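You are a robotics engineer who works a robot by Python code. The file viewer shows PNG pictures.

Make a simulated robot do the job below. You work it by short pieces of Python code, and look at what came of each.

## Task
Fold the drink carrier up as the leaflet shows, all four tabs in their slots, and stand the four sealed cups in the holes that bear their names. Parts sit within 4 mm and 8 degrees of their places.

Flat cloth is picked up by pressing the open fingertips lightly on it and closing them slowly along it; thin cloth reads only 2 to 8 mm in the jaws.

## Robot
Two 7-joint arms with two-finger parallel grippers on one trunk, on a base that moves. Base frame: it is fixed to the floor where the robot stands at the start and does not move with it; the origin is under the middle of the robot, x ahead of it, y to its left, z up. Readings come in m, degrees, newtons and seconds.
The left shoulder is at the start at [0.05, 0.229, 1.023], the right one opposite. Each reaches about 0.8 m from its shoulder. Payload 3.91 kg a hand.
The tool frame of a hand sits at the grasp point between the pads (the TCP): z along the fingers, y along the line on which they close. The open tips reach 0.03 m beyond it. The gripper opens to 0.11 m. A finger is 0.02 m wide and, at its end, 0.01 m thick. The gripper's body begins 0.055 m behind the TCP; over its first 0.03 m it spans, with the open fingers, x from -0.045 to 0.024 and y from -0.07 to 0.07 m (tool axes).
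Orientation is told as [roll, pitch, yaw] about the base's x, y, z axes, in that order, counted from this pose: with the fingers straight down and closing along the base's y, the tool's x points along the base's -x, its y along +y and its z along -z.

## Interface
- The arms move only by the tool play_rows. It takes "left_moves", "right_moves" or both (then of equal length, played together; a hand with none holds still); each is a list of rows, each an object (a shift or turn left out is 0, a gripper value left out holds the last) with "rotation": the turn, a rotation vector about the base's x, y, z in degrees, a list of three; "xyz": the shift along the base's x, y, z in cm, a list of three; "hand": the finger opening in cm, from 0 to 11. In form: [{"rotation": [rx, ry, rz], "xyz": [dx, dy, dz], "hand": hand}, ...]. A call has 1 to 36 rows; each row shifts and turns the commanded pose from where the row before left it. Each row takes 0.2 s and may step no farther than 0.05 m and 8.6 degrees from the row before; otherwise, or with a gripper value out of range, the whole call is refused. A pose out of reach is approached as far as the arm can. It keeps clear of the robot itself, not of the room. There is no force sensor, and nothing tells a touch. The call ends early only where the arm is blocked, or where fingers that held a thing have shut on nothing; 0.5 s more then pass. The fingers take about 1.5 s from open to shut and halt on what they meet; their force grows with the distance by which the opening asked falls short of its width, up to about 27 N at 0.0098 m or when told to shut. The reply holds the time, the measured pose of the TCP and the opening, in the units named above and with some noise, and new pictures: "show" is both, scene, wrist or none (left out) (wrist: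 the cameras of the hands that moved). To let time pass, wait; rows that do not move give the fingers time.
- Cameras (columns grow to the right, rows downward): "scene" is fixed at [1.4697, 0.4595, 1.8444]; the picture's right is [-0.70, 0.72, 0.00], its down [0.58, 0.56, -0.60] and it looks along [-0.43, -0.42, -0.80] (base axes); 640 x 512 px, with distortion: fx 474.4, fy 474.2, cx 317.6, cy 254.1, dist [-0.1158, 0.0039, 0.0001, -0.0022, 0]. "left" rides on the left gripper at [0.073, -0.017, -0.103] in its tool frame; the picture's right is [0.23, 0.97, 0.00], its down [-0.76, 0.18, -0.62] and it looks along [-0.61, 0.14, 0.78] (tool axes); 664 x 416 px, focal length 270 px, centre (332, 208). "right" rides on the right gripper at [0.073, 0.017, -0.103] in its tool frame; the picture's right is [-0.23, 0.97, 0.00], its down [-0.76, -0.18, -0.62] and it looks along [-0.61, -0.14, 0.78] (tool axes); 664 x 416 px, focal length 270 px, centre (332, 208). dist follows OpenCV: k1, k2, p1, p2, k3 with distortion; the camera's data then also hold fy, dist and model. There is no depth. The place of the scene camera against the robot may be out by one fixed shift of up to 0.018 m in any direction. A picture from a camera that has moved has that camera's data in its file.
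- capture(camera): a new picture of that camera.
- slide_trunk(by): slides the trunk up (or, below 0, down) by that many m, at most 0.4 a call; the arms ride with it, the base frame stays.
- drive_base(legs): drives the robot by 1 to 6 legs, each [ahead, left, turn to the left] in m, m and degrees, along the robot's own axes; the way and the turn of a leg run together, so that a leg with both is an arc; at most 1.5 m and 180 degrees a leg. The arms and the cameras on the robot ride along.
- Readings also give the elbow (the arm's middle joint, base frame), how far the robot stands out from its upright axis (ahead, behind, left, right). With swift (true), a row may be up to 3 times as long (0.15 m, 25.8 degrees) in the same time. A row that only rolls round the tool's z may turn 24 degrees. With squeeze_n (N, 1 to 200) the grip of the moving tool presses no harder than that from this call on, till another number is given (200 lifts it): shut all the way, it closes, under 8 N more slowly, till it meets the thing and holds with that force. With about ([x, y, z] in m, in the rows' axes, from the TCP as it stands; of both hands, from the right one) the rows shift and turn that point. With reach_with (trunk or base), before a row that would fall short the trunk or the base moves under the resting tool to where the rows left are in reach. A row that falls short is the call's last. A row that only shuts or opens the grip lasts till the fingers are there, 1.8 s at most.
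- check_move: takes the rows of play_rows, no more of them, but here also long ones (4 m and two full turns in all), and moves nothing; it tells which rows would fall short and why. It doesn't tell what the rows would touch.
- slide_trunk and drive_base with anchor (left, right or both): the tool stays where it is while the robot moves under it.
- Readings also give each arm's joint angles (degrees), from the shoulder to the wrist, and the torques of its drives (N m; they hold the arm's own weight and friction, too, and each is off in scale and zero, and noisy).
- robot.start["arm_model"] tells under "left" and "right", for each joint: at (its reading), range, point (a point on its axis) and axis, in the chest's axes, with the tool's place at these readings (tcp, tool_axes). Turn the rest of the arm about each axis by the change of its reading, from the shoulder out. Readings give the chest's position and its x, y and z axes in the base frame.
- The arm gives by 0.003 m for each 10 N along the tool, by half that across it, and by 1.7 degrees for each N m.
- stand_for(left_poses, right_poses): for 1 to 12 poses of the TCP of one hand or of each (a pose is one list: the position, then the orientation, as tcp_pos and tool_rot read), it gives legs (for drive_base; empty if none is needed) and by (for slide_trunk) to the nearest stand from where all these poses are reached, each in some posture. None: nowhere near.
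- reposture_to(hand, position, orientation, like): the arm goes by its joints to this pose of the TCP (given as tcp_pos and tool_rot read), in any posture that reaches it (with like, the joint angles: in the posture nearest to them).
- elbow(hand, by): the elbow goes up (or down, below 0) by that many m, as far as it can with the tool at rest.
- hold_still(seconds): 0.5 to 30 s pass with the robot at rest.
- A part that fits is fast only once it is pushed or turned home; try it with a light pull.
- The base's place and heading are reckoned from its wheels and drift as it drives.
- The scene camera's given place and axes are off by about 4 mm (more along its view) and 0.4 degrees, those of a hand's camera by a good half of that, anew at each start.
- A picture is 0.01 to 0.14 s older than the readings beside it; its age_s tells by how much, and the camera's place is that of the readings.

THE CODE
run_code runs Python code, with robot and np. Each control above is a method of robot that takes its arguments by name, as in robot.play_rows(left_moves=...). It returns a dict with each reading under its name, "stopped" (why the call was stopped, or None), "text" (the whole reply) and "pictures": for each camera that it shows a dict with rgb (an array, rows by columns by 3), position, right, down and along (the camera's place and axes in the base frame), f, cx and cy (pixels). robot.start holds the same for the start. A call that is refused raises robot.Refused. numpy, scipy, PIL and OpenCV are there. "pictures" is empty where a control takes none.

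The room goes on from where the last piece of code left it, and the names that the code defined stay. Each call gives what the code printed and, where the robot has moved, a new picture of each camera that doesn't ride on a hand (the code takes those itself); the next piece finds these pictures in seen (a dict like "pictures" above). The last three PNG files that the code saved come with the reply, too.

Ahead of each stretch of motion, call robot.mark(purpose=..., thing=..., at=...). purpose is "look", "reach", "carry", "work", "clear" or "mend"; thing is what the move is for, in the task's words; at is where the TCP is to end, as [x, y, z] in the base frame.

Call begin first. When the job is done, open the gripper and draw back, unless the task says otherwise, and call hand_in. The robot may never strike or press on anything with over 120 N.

Request:
begin()

```text
The code runs in /workdir/runs/start0.
t: 0.0
left_tcp_pos: [0.314, 0.1607, 1.0565]
left_tool_rot: [0.0, 0.0, 0.1]
left_opening: 0.1101
left_joint angles: [108.8, 42.3, -64.8, 117.0, -57.7, 115.2, -94.6]
left_joint torques: [7.41, -1.47, 2.82, -2.89, 0.0, 0.0, -0.04]
left_elbow: [0.2769, 0.4224, 1.107]
right_tcp_pos: [0.3329, -0.1146, 1.1122]
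right_tool_rot: [0.1, 0.0, 0.0]
right_opening: 0.1098
right_joint angles: [119.5, 31.9, -71.1, 102.3, -54.8, 115.2, -97.0]
right_joint torques: [8.07, -0.64, 4.81, -1.87, -0.04, 0.03, 0.06]
right_elbow: [0.2862, -0.3752, 1.1651]
trunk travel left (down, up): [-0.243, 0.26]
robot x, y, heading: [0.001, -0.0024, -0.0]
stands out: [0.378, 0.295, 0.493, 0.443]
chest position: [0.0013, 0.0004, 1.0231]
chest axes: [[1.0, 0.0, 0.0], [0.0, 1.0, 0.0], [0.0, 0.0, 1.0]]
at 0 s; pictures: scene
```

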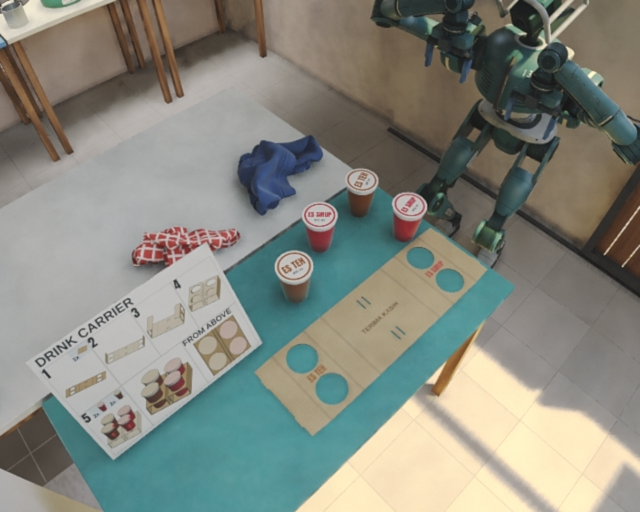

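```python
from PIL import Image
import cv2, json
print(robot.start.keys())
print(robot.start['text'])
p=robot.start['pictures']['scene']
print({k:v for k,v in p.items() if k!='rgb'})
print(robot.start['arm_model'])
im=Image.fromarray(p['rgb'])
im.crop((20,230,280,470)).resize((1300,1200),Image.LANCZOS).save('a.png')
im.crop((240,150,520,450)).resize((1120,1200),Image.LANCZOS).save('b.png')
l=robot.capture(camera='left')['pictures']['left']; r=robot.capture(camera='right')['pictures']['right']
Image.fromarray(np.vstack([l['rgb'],r['rgb']])).save('c.png')
print({k:v for k,v in l.items() if k!='rgb'})
```

```text
dict_keys(['stopped', 'text', 't', 'left_tcp_pos', 'left_tool_rot', 'left_opening', 'left_joint angles', 'left_joint torques', 'left_elbow', 'right_tcp_pos', 'right_tool_rot', 'right_opening', 'right_joint angles', 'right_joint torques', 'right_elbow', 'trunk travel left (down, up)', 'robot x, y, heading', 'stands out', 'chest position', 'chest axes', 'pictures', 'arm_model'])
t: 0.0
left_tcp_pos: [0.314, 0.1607, 1.0565]
left_tool_rot: [0.0, 0.0, 0.1]
left_opening: 0.1101
left_joint angles: [108.8, 42.3, -64.8, 117.0, -57.7, 115.2, -94.6]
left_joint torques: [7.41, -1.47, 2.82, -2.89, 0.0, 0.0, -0.04]
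left_elbow: [0.2769, 0.4224, 1.107]
right_tcp_pos: [0.3329, -0.1146, 1.1122]
right_tool_rot: [0.1, 0.0, 0.0]
right_opening: 0.1098
right_joint angles: [119.5, 31.9, -71.1, 102.3, -54.8, 115.2, -97.0]
right_joint torques: [8.07, -0.64, 4.81, -1.87, -0.04, 0.03, 0.06]
right_elbow: [0.2862, -0.3752, 1.1651]
trunk travel left (down, up): [-0.243, 0.26]
robot x, y, heading: [0.001, -0.0024, -0.0]
stands out: [0.378, 0.295, 0.493, 0.443]
chest position: [0.0013, 0.0004, 1.0231]
chest axes: [[1.0, 0.0, 0.0], [0.0, 1.0, 0.0], [0.0, 0.0, 1.0]]
{'position': array([1.4697, 0.4595, 1.8444]), 'right': array([-0.6954,  0.7186,  0.    ]), 'down': array([ 0.5751,  0.5566, -0.5996]), 'along': array([-0.4309, -0.417 , -0.8003]), 'f': 474.4, 'cx': 317.6, 'cy': 254.1, 'fy': 474.2, 'dist': array([-1.158e-01,  3.900e-03,  1.000e-04, -2.200e-03,  0.000e+00]), 'model': 'radial', 'age_s': 0.104}
{'left': {'at': [108.82, 42.29, -64.82, 116.97, -57.66, 115.16, -94.61], 'range': [[-66.0, 170.0], [-23.0, 147.0], [-147.0, 147.0], [2.0, 144.0], [-164.0, 164.0], [-115.0, 115.0], [-172.0, 172.0]], 'point': [[0.05, 0.1646, 0.0], [0.05, 0.229, 0.0], [0.1151, 0.2916, 0.0222], [0.2758, 0.4242, 0.086], [0.2994, 0.3436, 0.1365], [0.3145, 0.1596, 0.2234], [0.3145, 0.1596, 0.1684]], 'axis': [[0.0, -1.0, 0.0], [-0.3226, 0.0, 0.9465], [-0.7002, -0.6729, -0.2387], [0.563, -0.3148, -0.7642], [-0.0738, 0.9018, -0.4258], [0.9966, 0.0818, 0.0005], [-0.0005, 0.0007, 1.0]], 'slides': [False, False, False, False, False, False, False], 'tcp': [0.3146, 0.1595, 0.0334], 'tool_axes': [[-1.0, -0.0014, -0.0005], [-0.0014, 1.0, -0.0007], [0.0005, -0.0007, -1.0]]}, 'right': {'at': [119.52, 31.86, -71.06, 102.32, -54.77, 115.16, -96.98], 'range': [[-66.0, 170.0], [-23.0, 147.0], [-147.0, 147.0], [2.0, 144.0], [-164.0, 164.0], [-115.0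, 115.0], [-172.0, 172.0]], 'point': [[0.05, -0.1646, 0.0], [0.05, -0.229, 0.0], [0.1187, -0.2781, 0.0389], [0.2846, -0.3766, 0.1403], [0.3108, -0.2973, 0.1917], [0.3334, -0.1142, 0.2788], [0.3334, -0.1141, 0.2238]], 'axis': [[0.0, -1.0, 0.0], [0.4927, 0.0, -0.8702], [0.7391, -0.5278, 0.4185], [-0.6151, -0.2757, 0.7386], [0.1105, 0.8974, 0.4271], [-0.9925, 0.1222, 0.0], [0.0002, 0.002, -1.0]], 'slides': [False, False, False, False, False, False, False], 'tcp': [0.3334, -0.1138, 0.0888], 'tool_axes': [[-1.0, 0.0007, -0.0002], [0.0007, 1.0, 0.002], [0.0002, 0.002, -1.0]]}}
{'position': array([0.2409, 0.1417, 1.1602]), 'right': array([-2.277e-01,  9.737e-01, -8.000e-04]), 'down': array([0.7609, 0.1784, 0.6239]), 'along': array([ 0.6076,  0.1414, -0.7815]), 'f': 270.2, 'cx': 332.0, 'cy': 208.0, 'age_s': 0.103}
at 0 s; pictures: a.png, b.png, c.png
```

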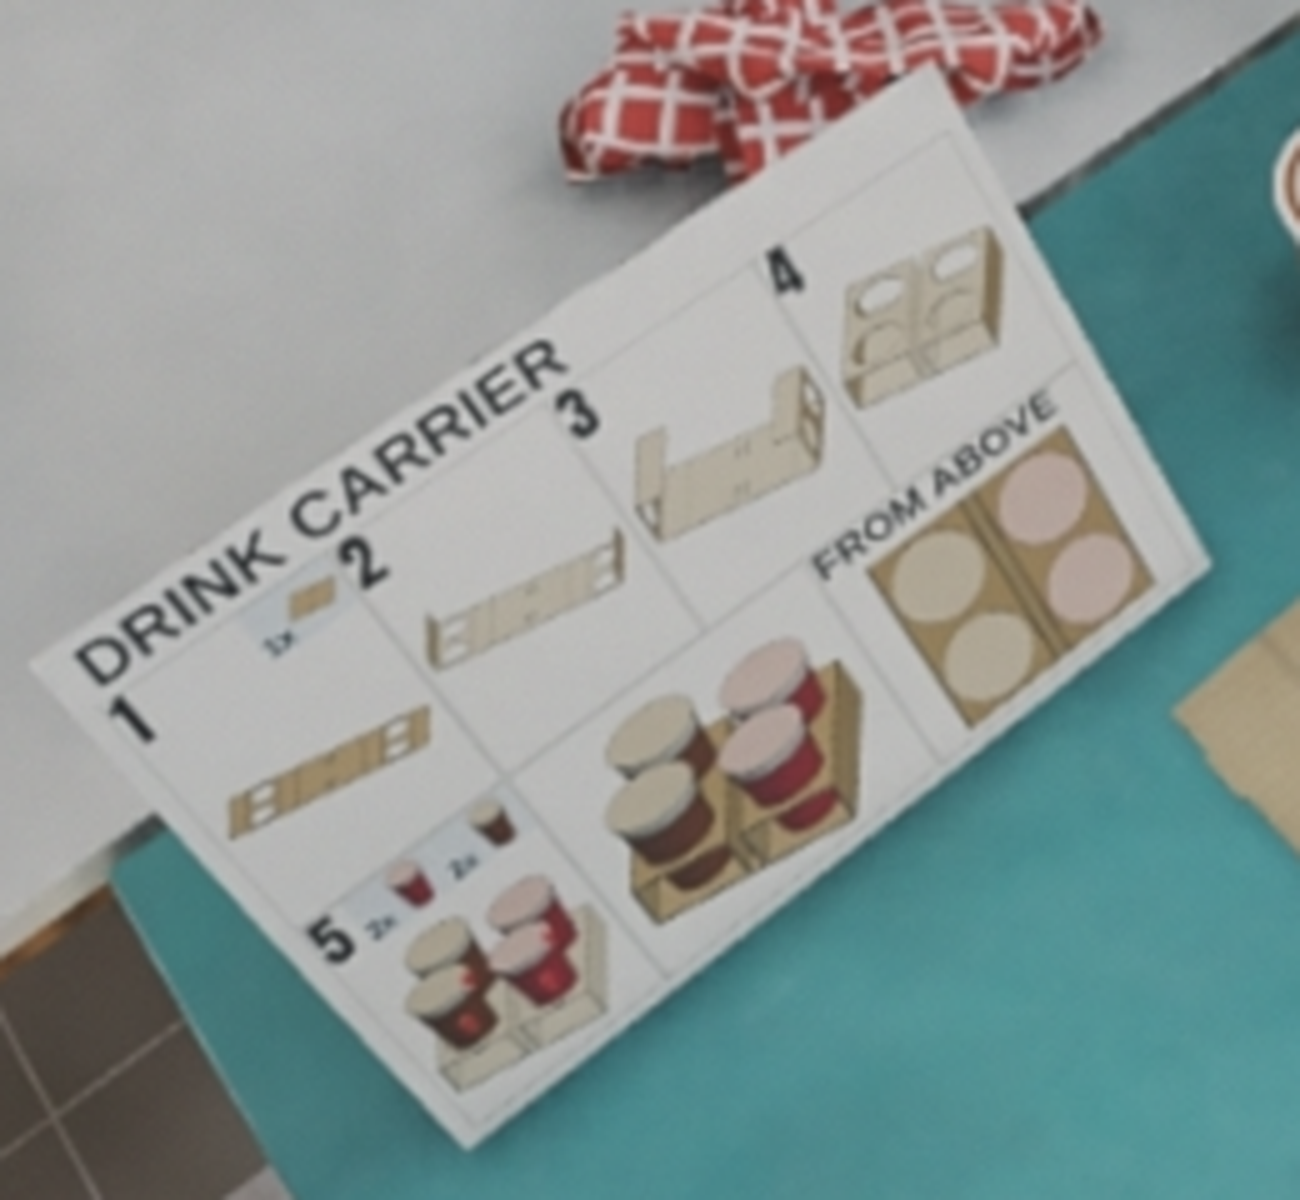

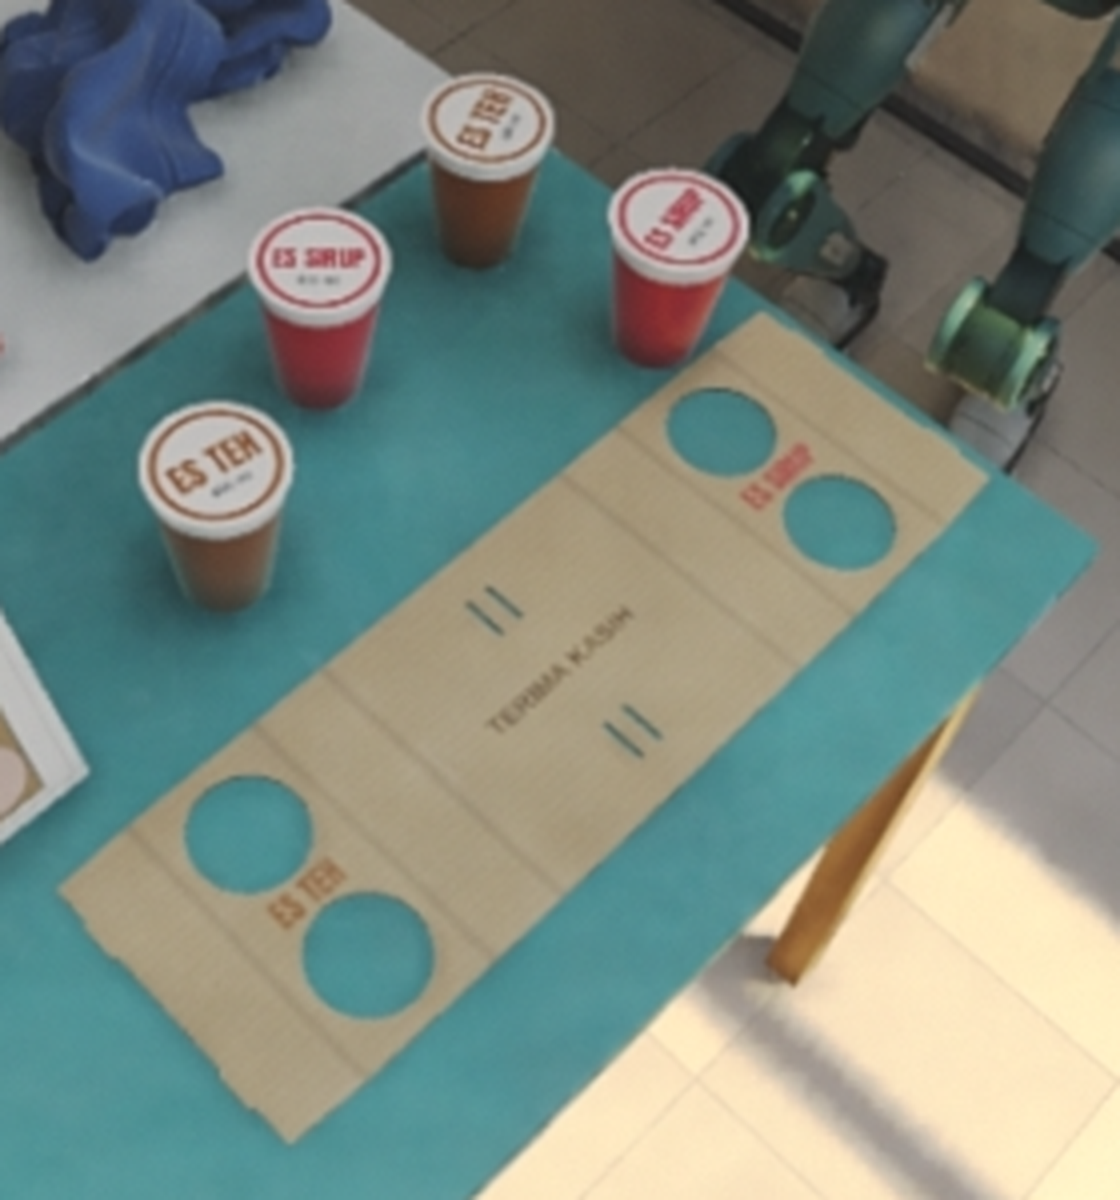

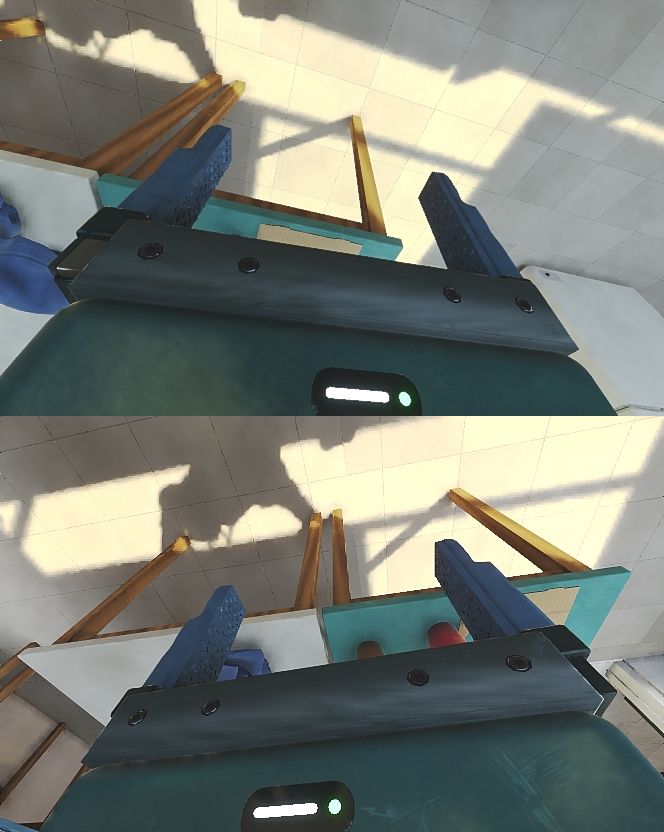

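```python
def ray(p,u,v):
    fx=p['f']; fy=p.get('fy',fx)
    if 'dist' in p:
        K=np.array([[fx,0,p['cx']],[0,fy,p['cy']],[0,0,1]])
        x,y=cv2.undistortPointsIter(np.array([[[u,v]]],float),K,np.array(p['dist']),None,None,(3,100,1e-9))[0,0]
    else:
        x,y=(u-p['cx'])/fx,(v-p['cy'])/fy
    d=x*np.array(p['right'])+y*np.array(p['down'])+np.array(p['along'])
    return np.array(p['position']),d/np.linalg.norm(d)
def onz(p,u,v,z):
    o,d=ray(p,u,v); return o+d*(z-o[2])/d[2]
def proj(p,P):
    P=np.atleast_2d(P)-np.array(p['position'])
    x=P@p['right']/(P@p['along']); y=P@p['down']/(P@p['along'])
    if 'dist' in p:
        k1,k2,p1,p2,k3=p['dist']; r2=x*x+y*y; g=1+k1*r2+k2*r2**2+k3*r2**3
        x,y=x*g+2*p1*x*y+p2*(r2+2*x*x), y*g+p1*(r2+2*y*y)+2*p2*x*y
    return np.stack([p['f']*x+p['cx'],p.get('fy',p['f'])*y+p['cy']],-1)
def tri(*obs):
    A=np.zeros((3,3));b=np.zeros(3);R=[ray(*o) for o in obs]
    for o,d in R:
        M=np.eye(3)-np.outer(d,d);A+=M;b+=M@o
    X=np.linalg.solve(A,b)
    return X,[float(np.linalg.norm(np.cross(X-o,d))) for o,d in R]
def zoom(p,box,s,name,grid=10):
    from PIL import ImageDraw
    a=p['rgb'] if isinstance(p,dict) else p
    im=Image.fromarray(np.clip(a,0,255).astype(np.uint8)).crop(box); im=im.resize((im.width*s,im.height*s),Image.BICUBIC)
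    d=ImageDraw.Draw(im)
    if grid:
        for u in range((box[0]//grid+1)*grid,box[2],grid):
            X=(u-box[0]+.5)*s; d.line([X,0,X,8],fill='yellow'); d.text((X+2,8),str(u),fill='yellow')
        for v in range((box[1]//grid+1)*grid,box[3],grid):
            Y=(v-box[1]+.5)*s; d.line([0,Y,8,Y],fill='yellow'); d.text((10,Y-5),str(v),fill='yellow')
    im.save(name); return im
def avg(cam,n=6):
    ps=[robot.capture(camera=cam)['pictures'][cam] for i in range(n)]
    q=dict(ps[0]); q['rgb']=np.mean([x['rgb'] for x in ps],0).round().astype(np.uint8)
    for k in ['position','right','down','along']: q[k]=np.mean([x[k] for x in ps],0)
    return q
S0=avg('scene',10); L0=avg('left');R0=avg('right')
zoom(S0,(380,200,530,400),6,'a.png')
zoom(L0,(230,100,420,280),6,'b.png')
zoom(R0,(430,60,650,250),6,'c.png')
```

```text
at 0 s; pictures: a.png, b.png, c.png
```

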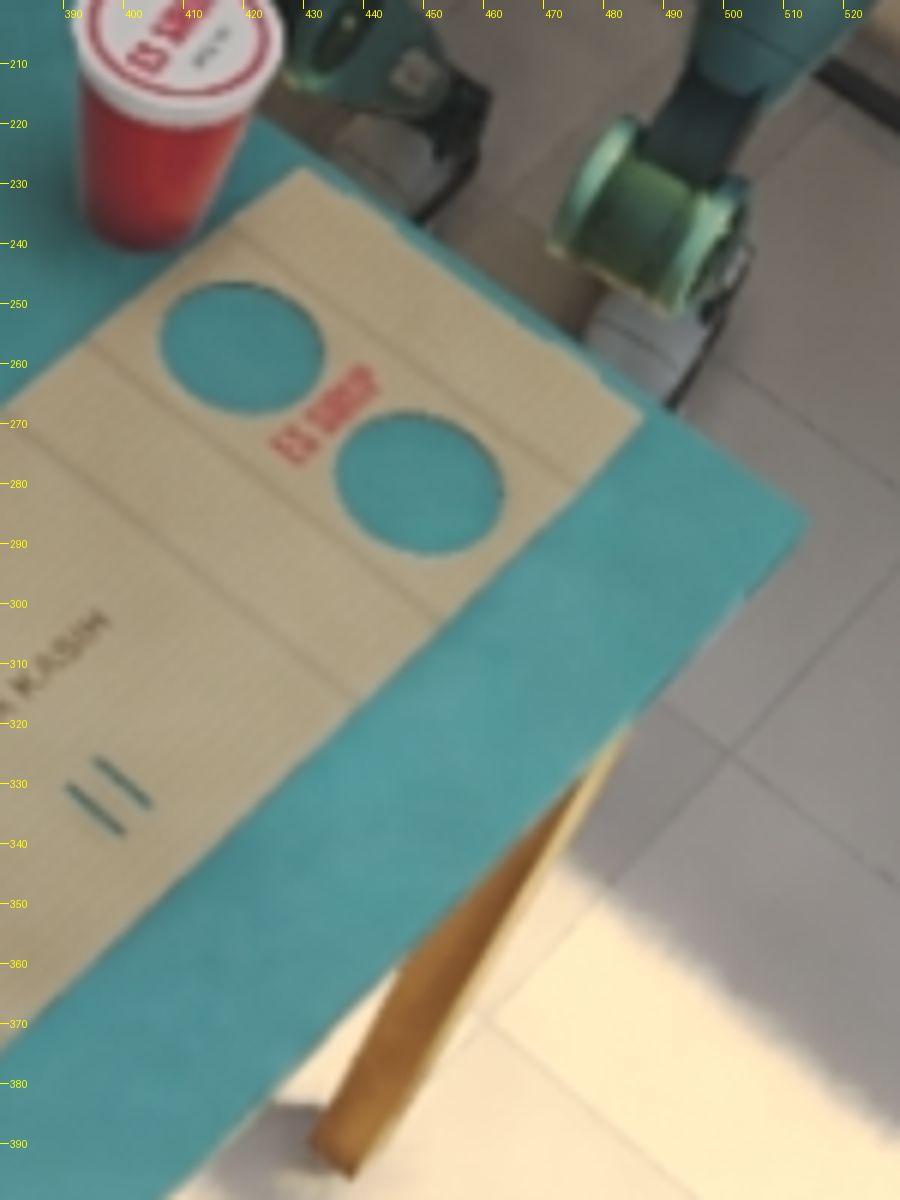

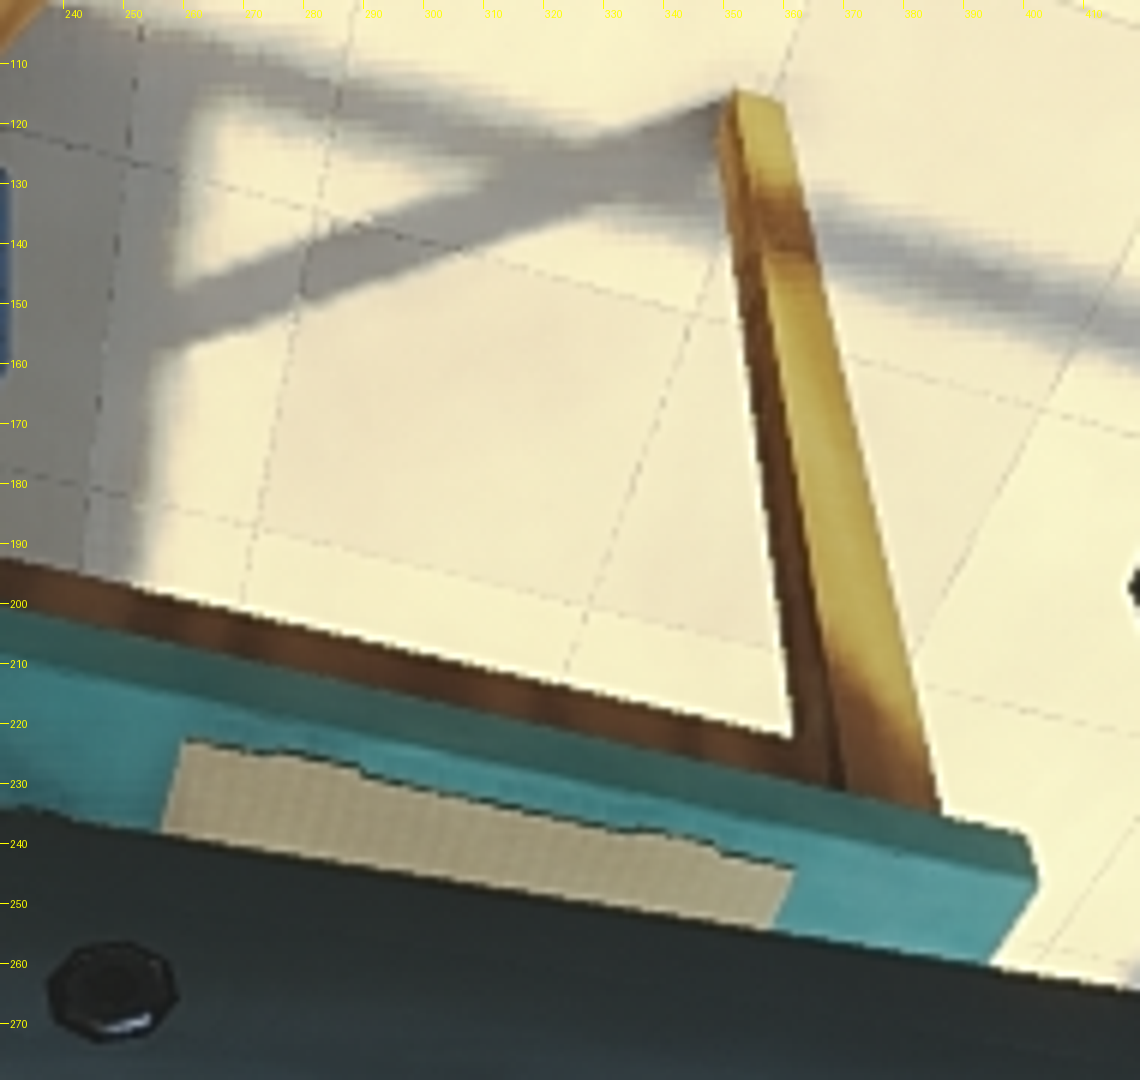

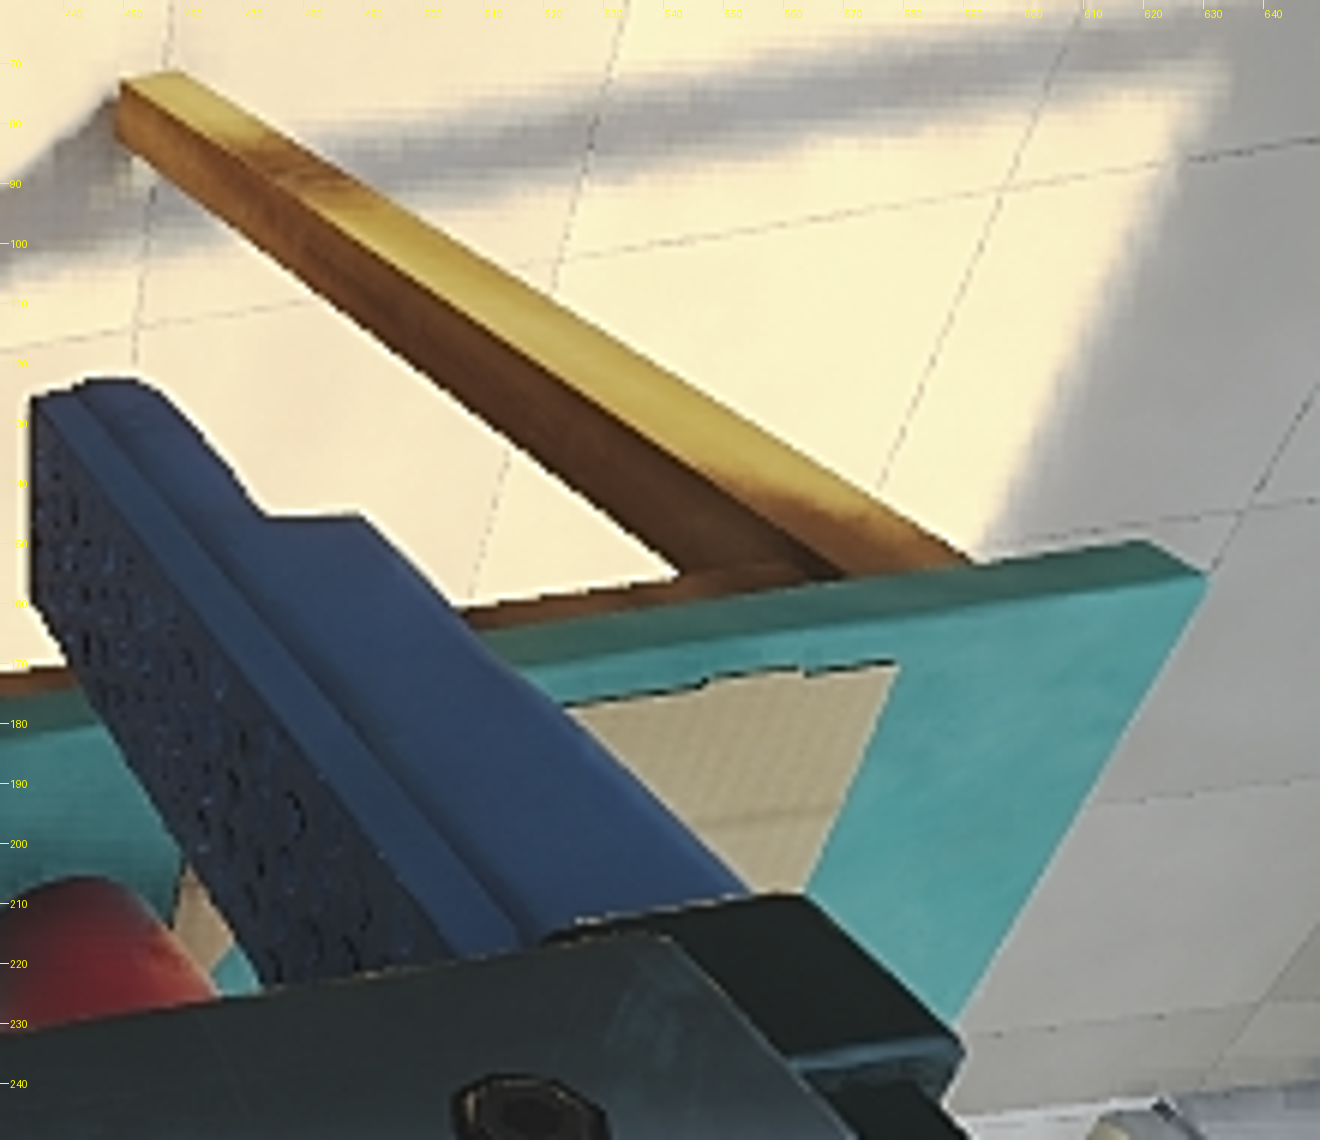

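```python
def zp(box,s,X,Y): return (box[0]+X/s-.5, box[1]+Y/s-.5)
bS=(380,200);bL=(230,100);bR=(430,60)
tc=[(S0,*zp(bS,6,810,518)),(L0,*zp(bL,6,1040,882)),(R0,*zp(bR,6,1210,575))]
c1=[(S0,*zp(bS,6,645,416)),(L0,*zp(bL,6,796,870)),(R0,*zp(bR,6,899,664))]
c2=[(S0,*zp(bS,6,305,166)),(L0,*zp(bL,6,182,741))]
for o in (tc,c1,c2):
    print(tri(*o), tri(*o[-2:]), tri(*o[:2]))
print(onz(L0,*zp(bL,6,782,100),0),onz(R0,*zp(bR,6,182,71),0),onz(S0,*zp(bS,6,365,1165),0))
print(onz(L0,*zp(bL,6,736,90),0),onz(R0,*zp(bR,6,121,80),0))
def rect(p,x0,x1,y0,y1,z,res=0.001):
    # image: columns = -x (as seen from +y side), rows = +y
    xs=np.arange(x1,x0,-res); ys=np.arange(y0,y1,res)
    X,Y=np.meshgrid(xs,ys); P=np.stack([X.ravel(),Y.ravel(),np.full(X.size,z)],1)
    uv=proj(p,P).reshape(*X.shape,2).astype(np.float32)
    return cv2.remap(p['rgb'],uv[...,0],uv[...,1],cv2.INTER_CUBIC)
```

```text
(array([0.60049808, 0.36944287, 0.78194339]), [0.0026714167349485814, 0.002964791048199783, 0.0006503768277633759]) (array([0.60607393, 0.37645923, 0.77529297]), [0.00040099523770814995, 0.0004009952377081751]) (array([0.60002224, 0.36947187, 0.78157307]), [0.00278756864353489, 0.002787568643534718])
(array([0.60907287, 0.28488766, 0.7868771 ]), [0.004026685330845886, 0.003900319341281886, 0.00046870672048632153]) (array([0.6149391 , 0.2914212 , 0.77986486]), [0.0003198696927007705, 0.00031986969270085395]) (array([0.60884637, 0.28476957, 0.78649785]), [0.003950676869001471, 0.003950676869001378])
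(array([0.59883789, 0.08234699, 0.78594481]), [0.00485075652890705, 0.0048507565289070175]) (array([0.59883789, 0.08234699, 0.78594481]), [0.00485075652890705, 0.0048507565289070175]) (array([0.59883789, 0.08234699, 0.78594481]), [0.00485075652890705, 0.0048507565289070175])
[0.62100904 0.35312201 0.        ] [0.62648349 0.35886337 0.        ] [0.63804366 0.34649906 0.        ]
[0.62160684 0.31889555 0.        ] [0.62278594 0.31845167 0.        ]
at 0 s; pictures: none, as the robot has not moved
```

```python
from PIL import ImageDraw
def showrect(p,x0,x1,y0,y1,z,res,name,step=0.05):
    a=rect(p,x0,x1,y0,y1,z,res); im=Image.fromarray(a); d=ImageDraw.Draw(im)
    for x in np.arange(np.ceil(x0/step)*step,x1,step):
        X=(x1-x)/res; d.line([X,0,X,10],fill='yellow'); d.text((X+2,10),'%.2f'%x,fill='yellow')
    for y in np.arange(np.ceil(y0/step)*step,y1,step):
        Y=(y-y0)/res; d.line([0,Y,10,Y],fill='yellow'); d.text((12,Y-5),'%.2f'%y,fill='yellow')
    im.save(name); return a
A=showrect(S0,0.5,1.8,-0.4,0.5,0.78,0.001,'a.png')
showrect(S0,-1.0,2.0,-0.6,1.6,0.0,0.0025,'b.png',0.2)
zoom(S0,(20,230,280,470),5,'c.png',0)
```

```text
at 0 s; pictures: a.png, b.png, c.png
```

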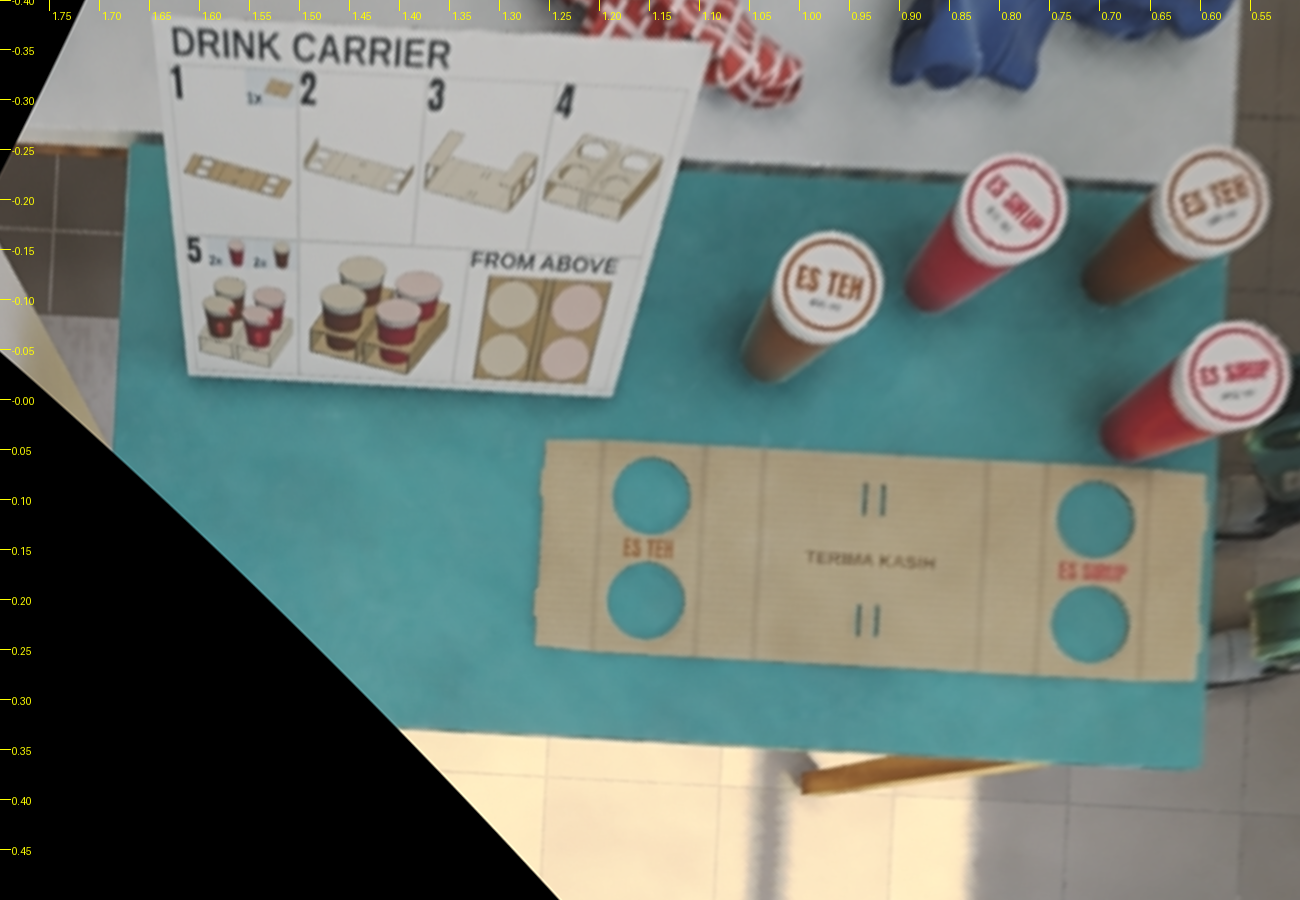

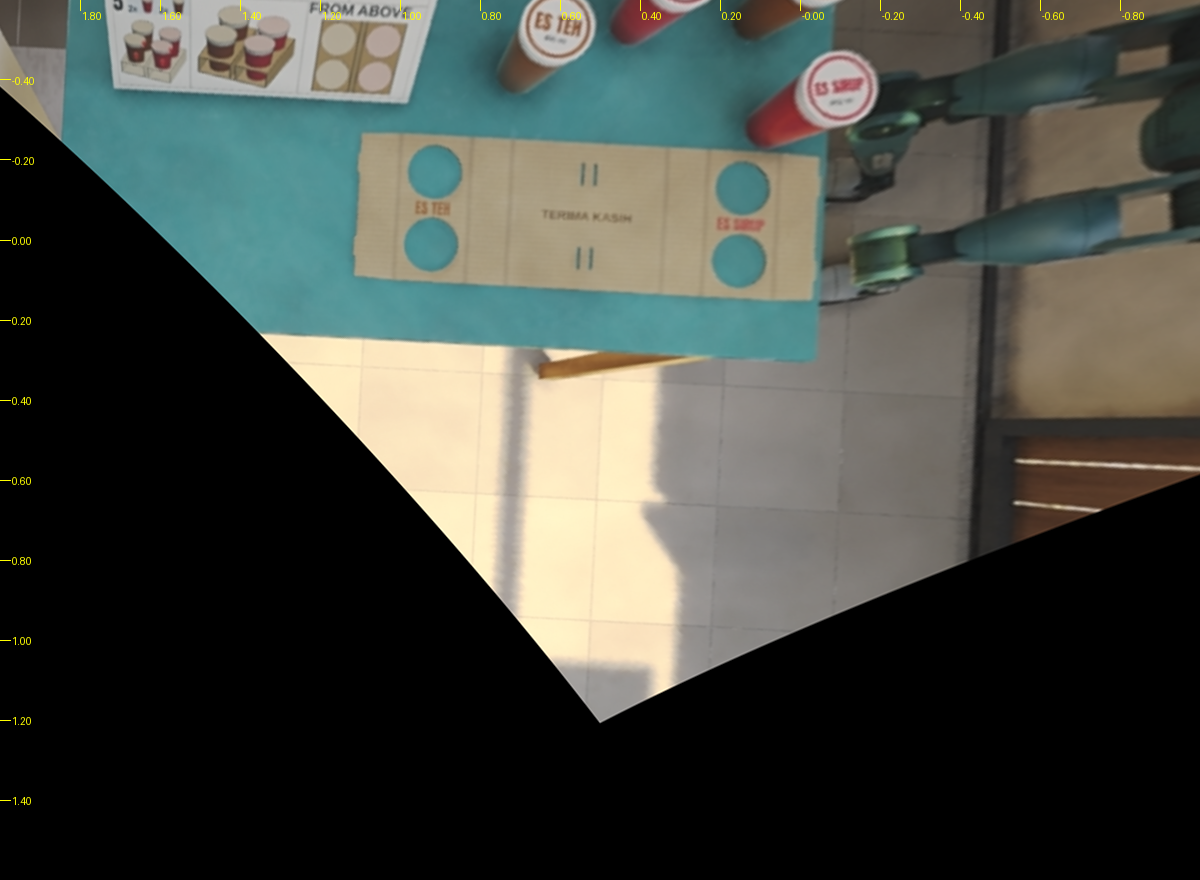

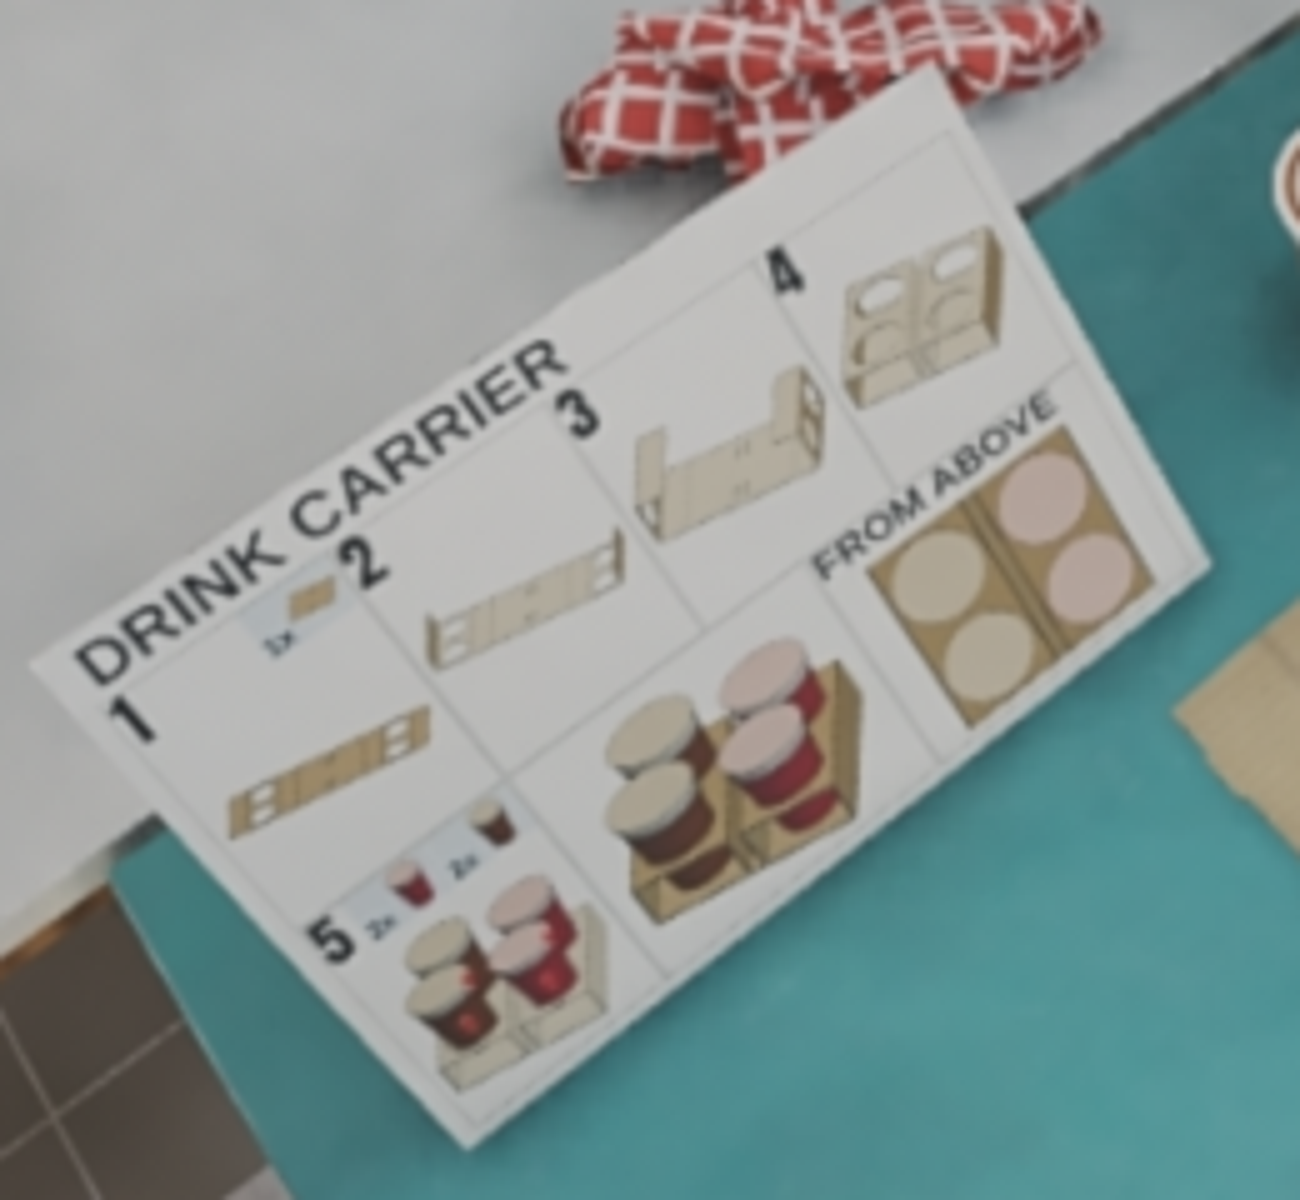

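```python
S0=avg('scene',24)
# carrier-aligned rectification
def rect2(p,c,ang,u0,u1,v0,v1,z,res):
    eu=np.array([np.cos(ang),np.sin(ang),0]); ev=np.array([-np.sin(ang),np.cos(ang),0])
    us=np.arange(u1,u0,-res); vs=np.arange(v0,v1,res)
    U,V=np.meshgrid(us,vs); P=np.array([c[0],c[1],z])+U.reshape(-1,1)*eu+V.reshape(-1,1)*ev
    uv=proj(p,P).reshape(*U.shape,2).astype(np.float32)
    return cv2.remap(p['rgb'],uv[...,0],uv[...,1],cv2.INTER_CUBIC),us,vs
def show2(p,c,ang,u0,u1,v0,v1,z,res,name,step=0.02):
    a,us,vs=rect2(p,c,ang,u0,u1,v0,v1,z,res); im=Image.fromarray(a); d=ImageDraw.Draw(im)
    for x in np.arange(np.ceil(u0/step)*step,u1,step):
        X=(u1-x)/res; d.line([X,0,X,10],fill='yellow'); d.text((X+2,10),'%d'%round(x*1000),fill='yellow')
    for y in np.arange(np.ceil(v0/step)*step,v1,step):
        Y=(y-v0)/res; d.line([0,Y,10,Y],fill='yellow'); d.text((12,Y-5),'%d'%round(y*1000),fill='yellow')
    im.save(name); return a,us,vs
cS=np.array([0.929,0.1605]); angS=np.radians(-3.0)
a,us,vs=show2(S0,cS,angS,-0.37,0.37,-0.15,0.15,0.78,0.0005,'a.png')
g=a.astype(float).mean(2)
prof=g[(abs(vs)<0.1)&((abs(vs)>0.015))].mean(0)
from scipy.signal import find_peaks
from scipy.ndimage import gaussian_filter1d as gf
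dd=gf(prof,10)-gf(prof,2)
pk,_=find_peaks(dd,height=1.5); print(np.round(us[pk]*1000,1),dd[pk].round(1))
red=a[...,0].astype(float)
def edges(v,x,th):
    s=np.sign(v-th); i=np.where(s[1:]!=s[:-1])[0]
    return np.round(1000*(x[i]+(th-v[i])/(v[i+1]-v[i])*(x[i+1]-x[i])),1)
for v0 in [-0.092,-0.06,-0.0525,0,0.0525,0.06,0.092]:
    print('v',v0,edges(red[abs(vs-v0)<0.003].mean(0),us,118))
for u0 in [-0.3,-0.222,-0.14,-0.009,0.009,0.14,0.222,0.3]:
    print('u',u0,edges(red[:,abs(us-u0)<0.0011].mean(1),vs,118))
src=np.float32([zp((20,230),5,28,660),zp((20,230),5,933,65),zp((20,230),5,1212,565),zp((20,230),5,470,1150)])
H=cv2.getPerspectiveTransform(src,np.float32([[0,0],[1500,0],[1500,1060],[0,1060]]))
Image.fromarray(cv2.warpPerspective(S0['rgb'],H,(1500,1060),flags=cv2.INTER_LANCZOS4)).save('b.png')
Image.fromarray(np.vstack([L0['rgb'][::-1,::-1],R0['rgb'][::-1,::-1]])).resize((996,1248)).save('c.png')
```

```text
[ 335.5  274.5  257.   188.5  171.5  113.     9.5   -8.5 -111.5 -170.
 -189.  -256.5 -273.  -344. ] [8.8 4.6 2.1 2.4 4.3 4.5 9.  8.5 4.1 4.2 1.9 3.3 3.8 6.4]
v -0.092 [ 331.1  226.5  226.5  219.8 -215.  -215.  -228.6 -330.3]
v -0.06 [ 334.3  260.8  184.7   11.5    7.8   -6.9  -10.1 -183.8 -259.8 -334. ]
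v -0.0525 [ 334.5  261.6  184.    11.7    8.    -6.7  -10.2 -183.1 -261.  -333.8]
v 0 [ 331.7 -330.6]
v 0.0525 [ 334.5  261.7  184.2   11.8    7.9   -6.7  -10.1 -183.  -261.  -334.4]
v 0.06 [ 334.4  260.9  185.1   11.9    7.9   -6.5  -10.2 -184.2 -259.9 -335. ]
v 0.092 [ 331.9 -331.6 -367.8]
u -0.3 [-128.  -104.6  105.1]
u -0.222 [-105.  -105.   -92.9  -14.5   13.6   90.7  106.4]
u -0.14 [-106.9  106.5]
u -0.009 [-106.9  -75.4  -47.3   46.6   72.9  105.8]
u 0.009 [-107.   -75.6  -47.8   46.    74.4  105.1]
u 0.14 [-106.9  105.8]
u 0.222 [-106.7  -92.6  -14.8   12.2   90.4  105. ]
u 0.3 [-149.7 -105.7  104.2]
at 0 s; pictures: a.png, b.png, c.png
```

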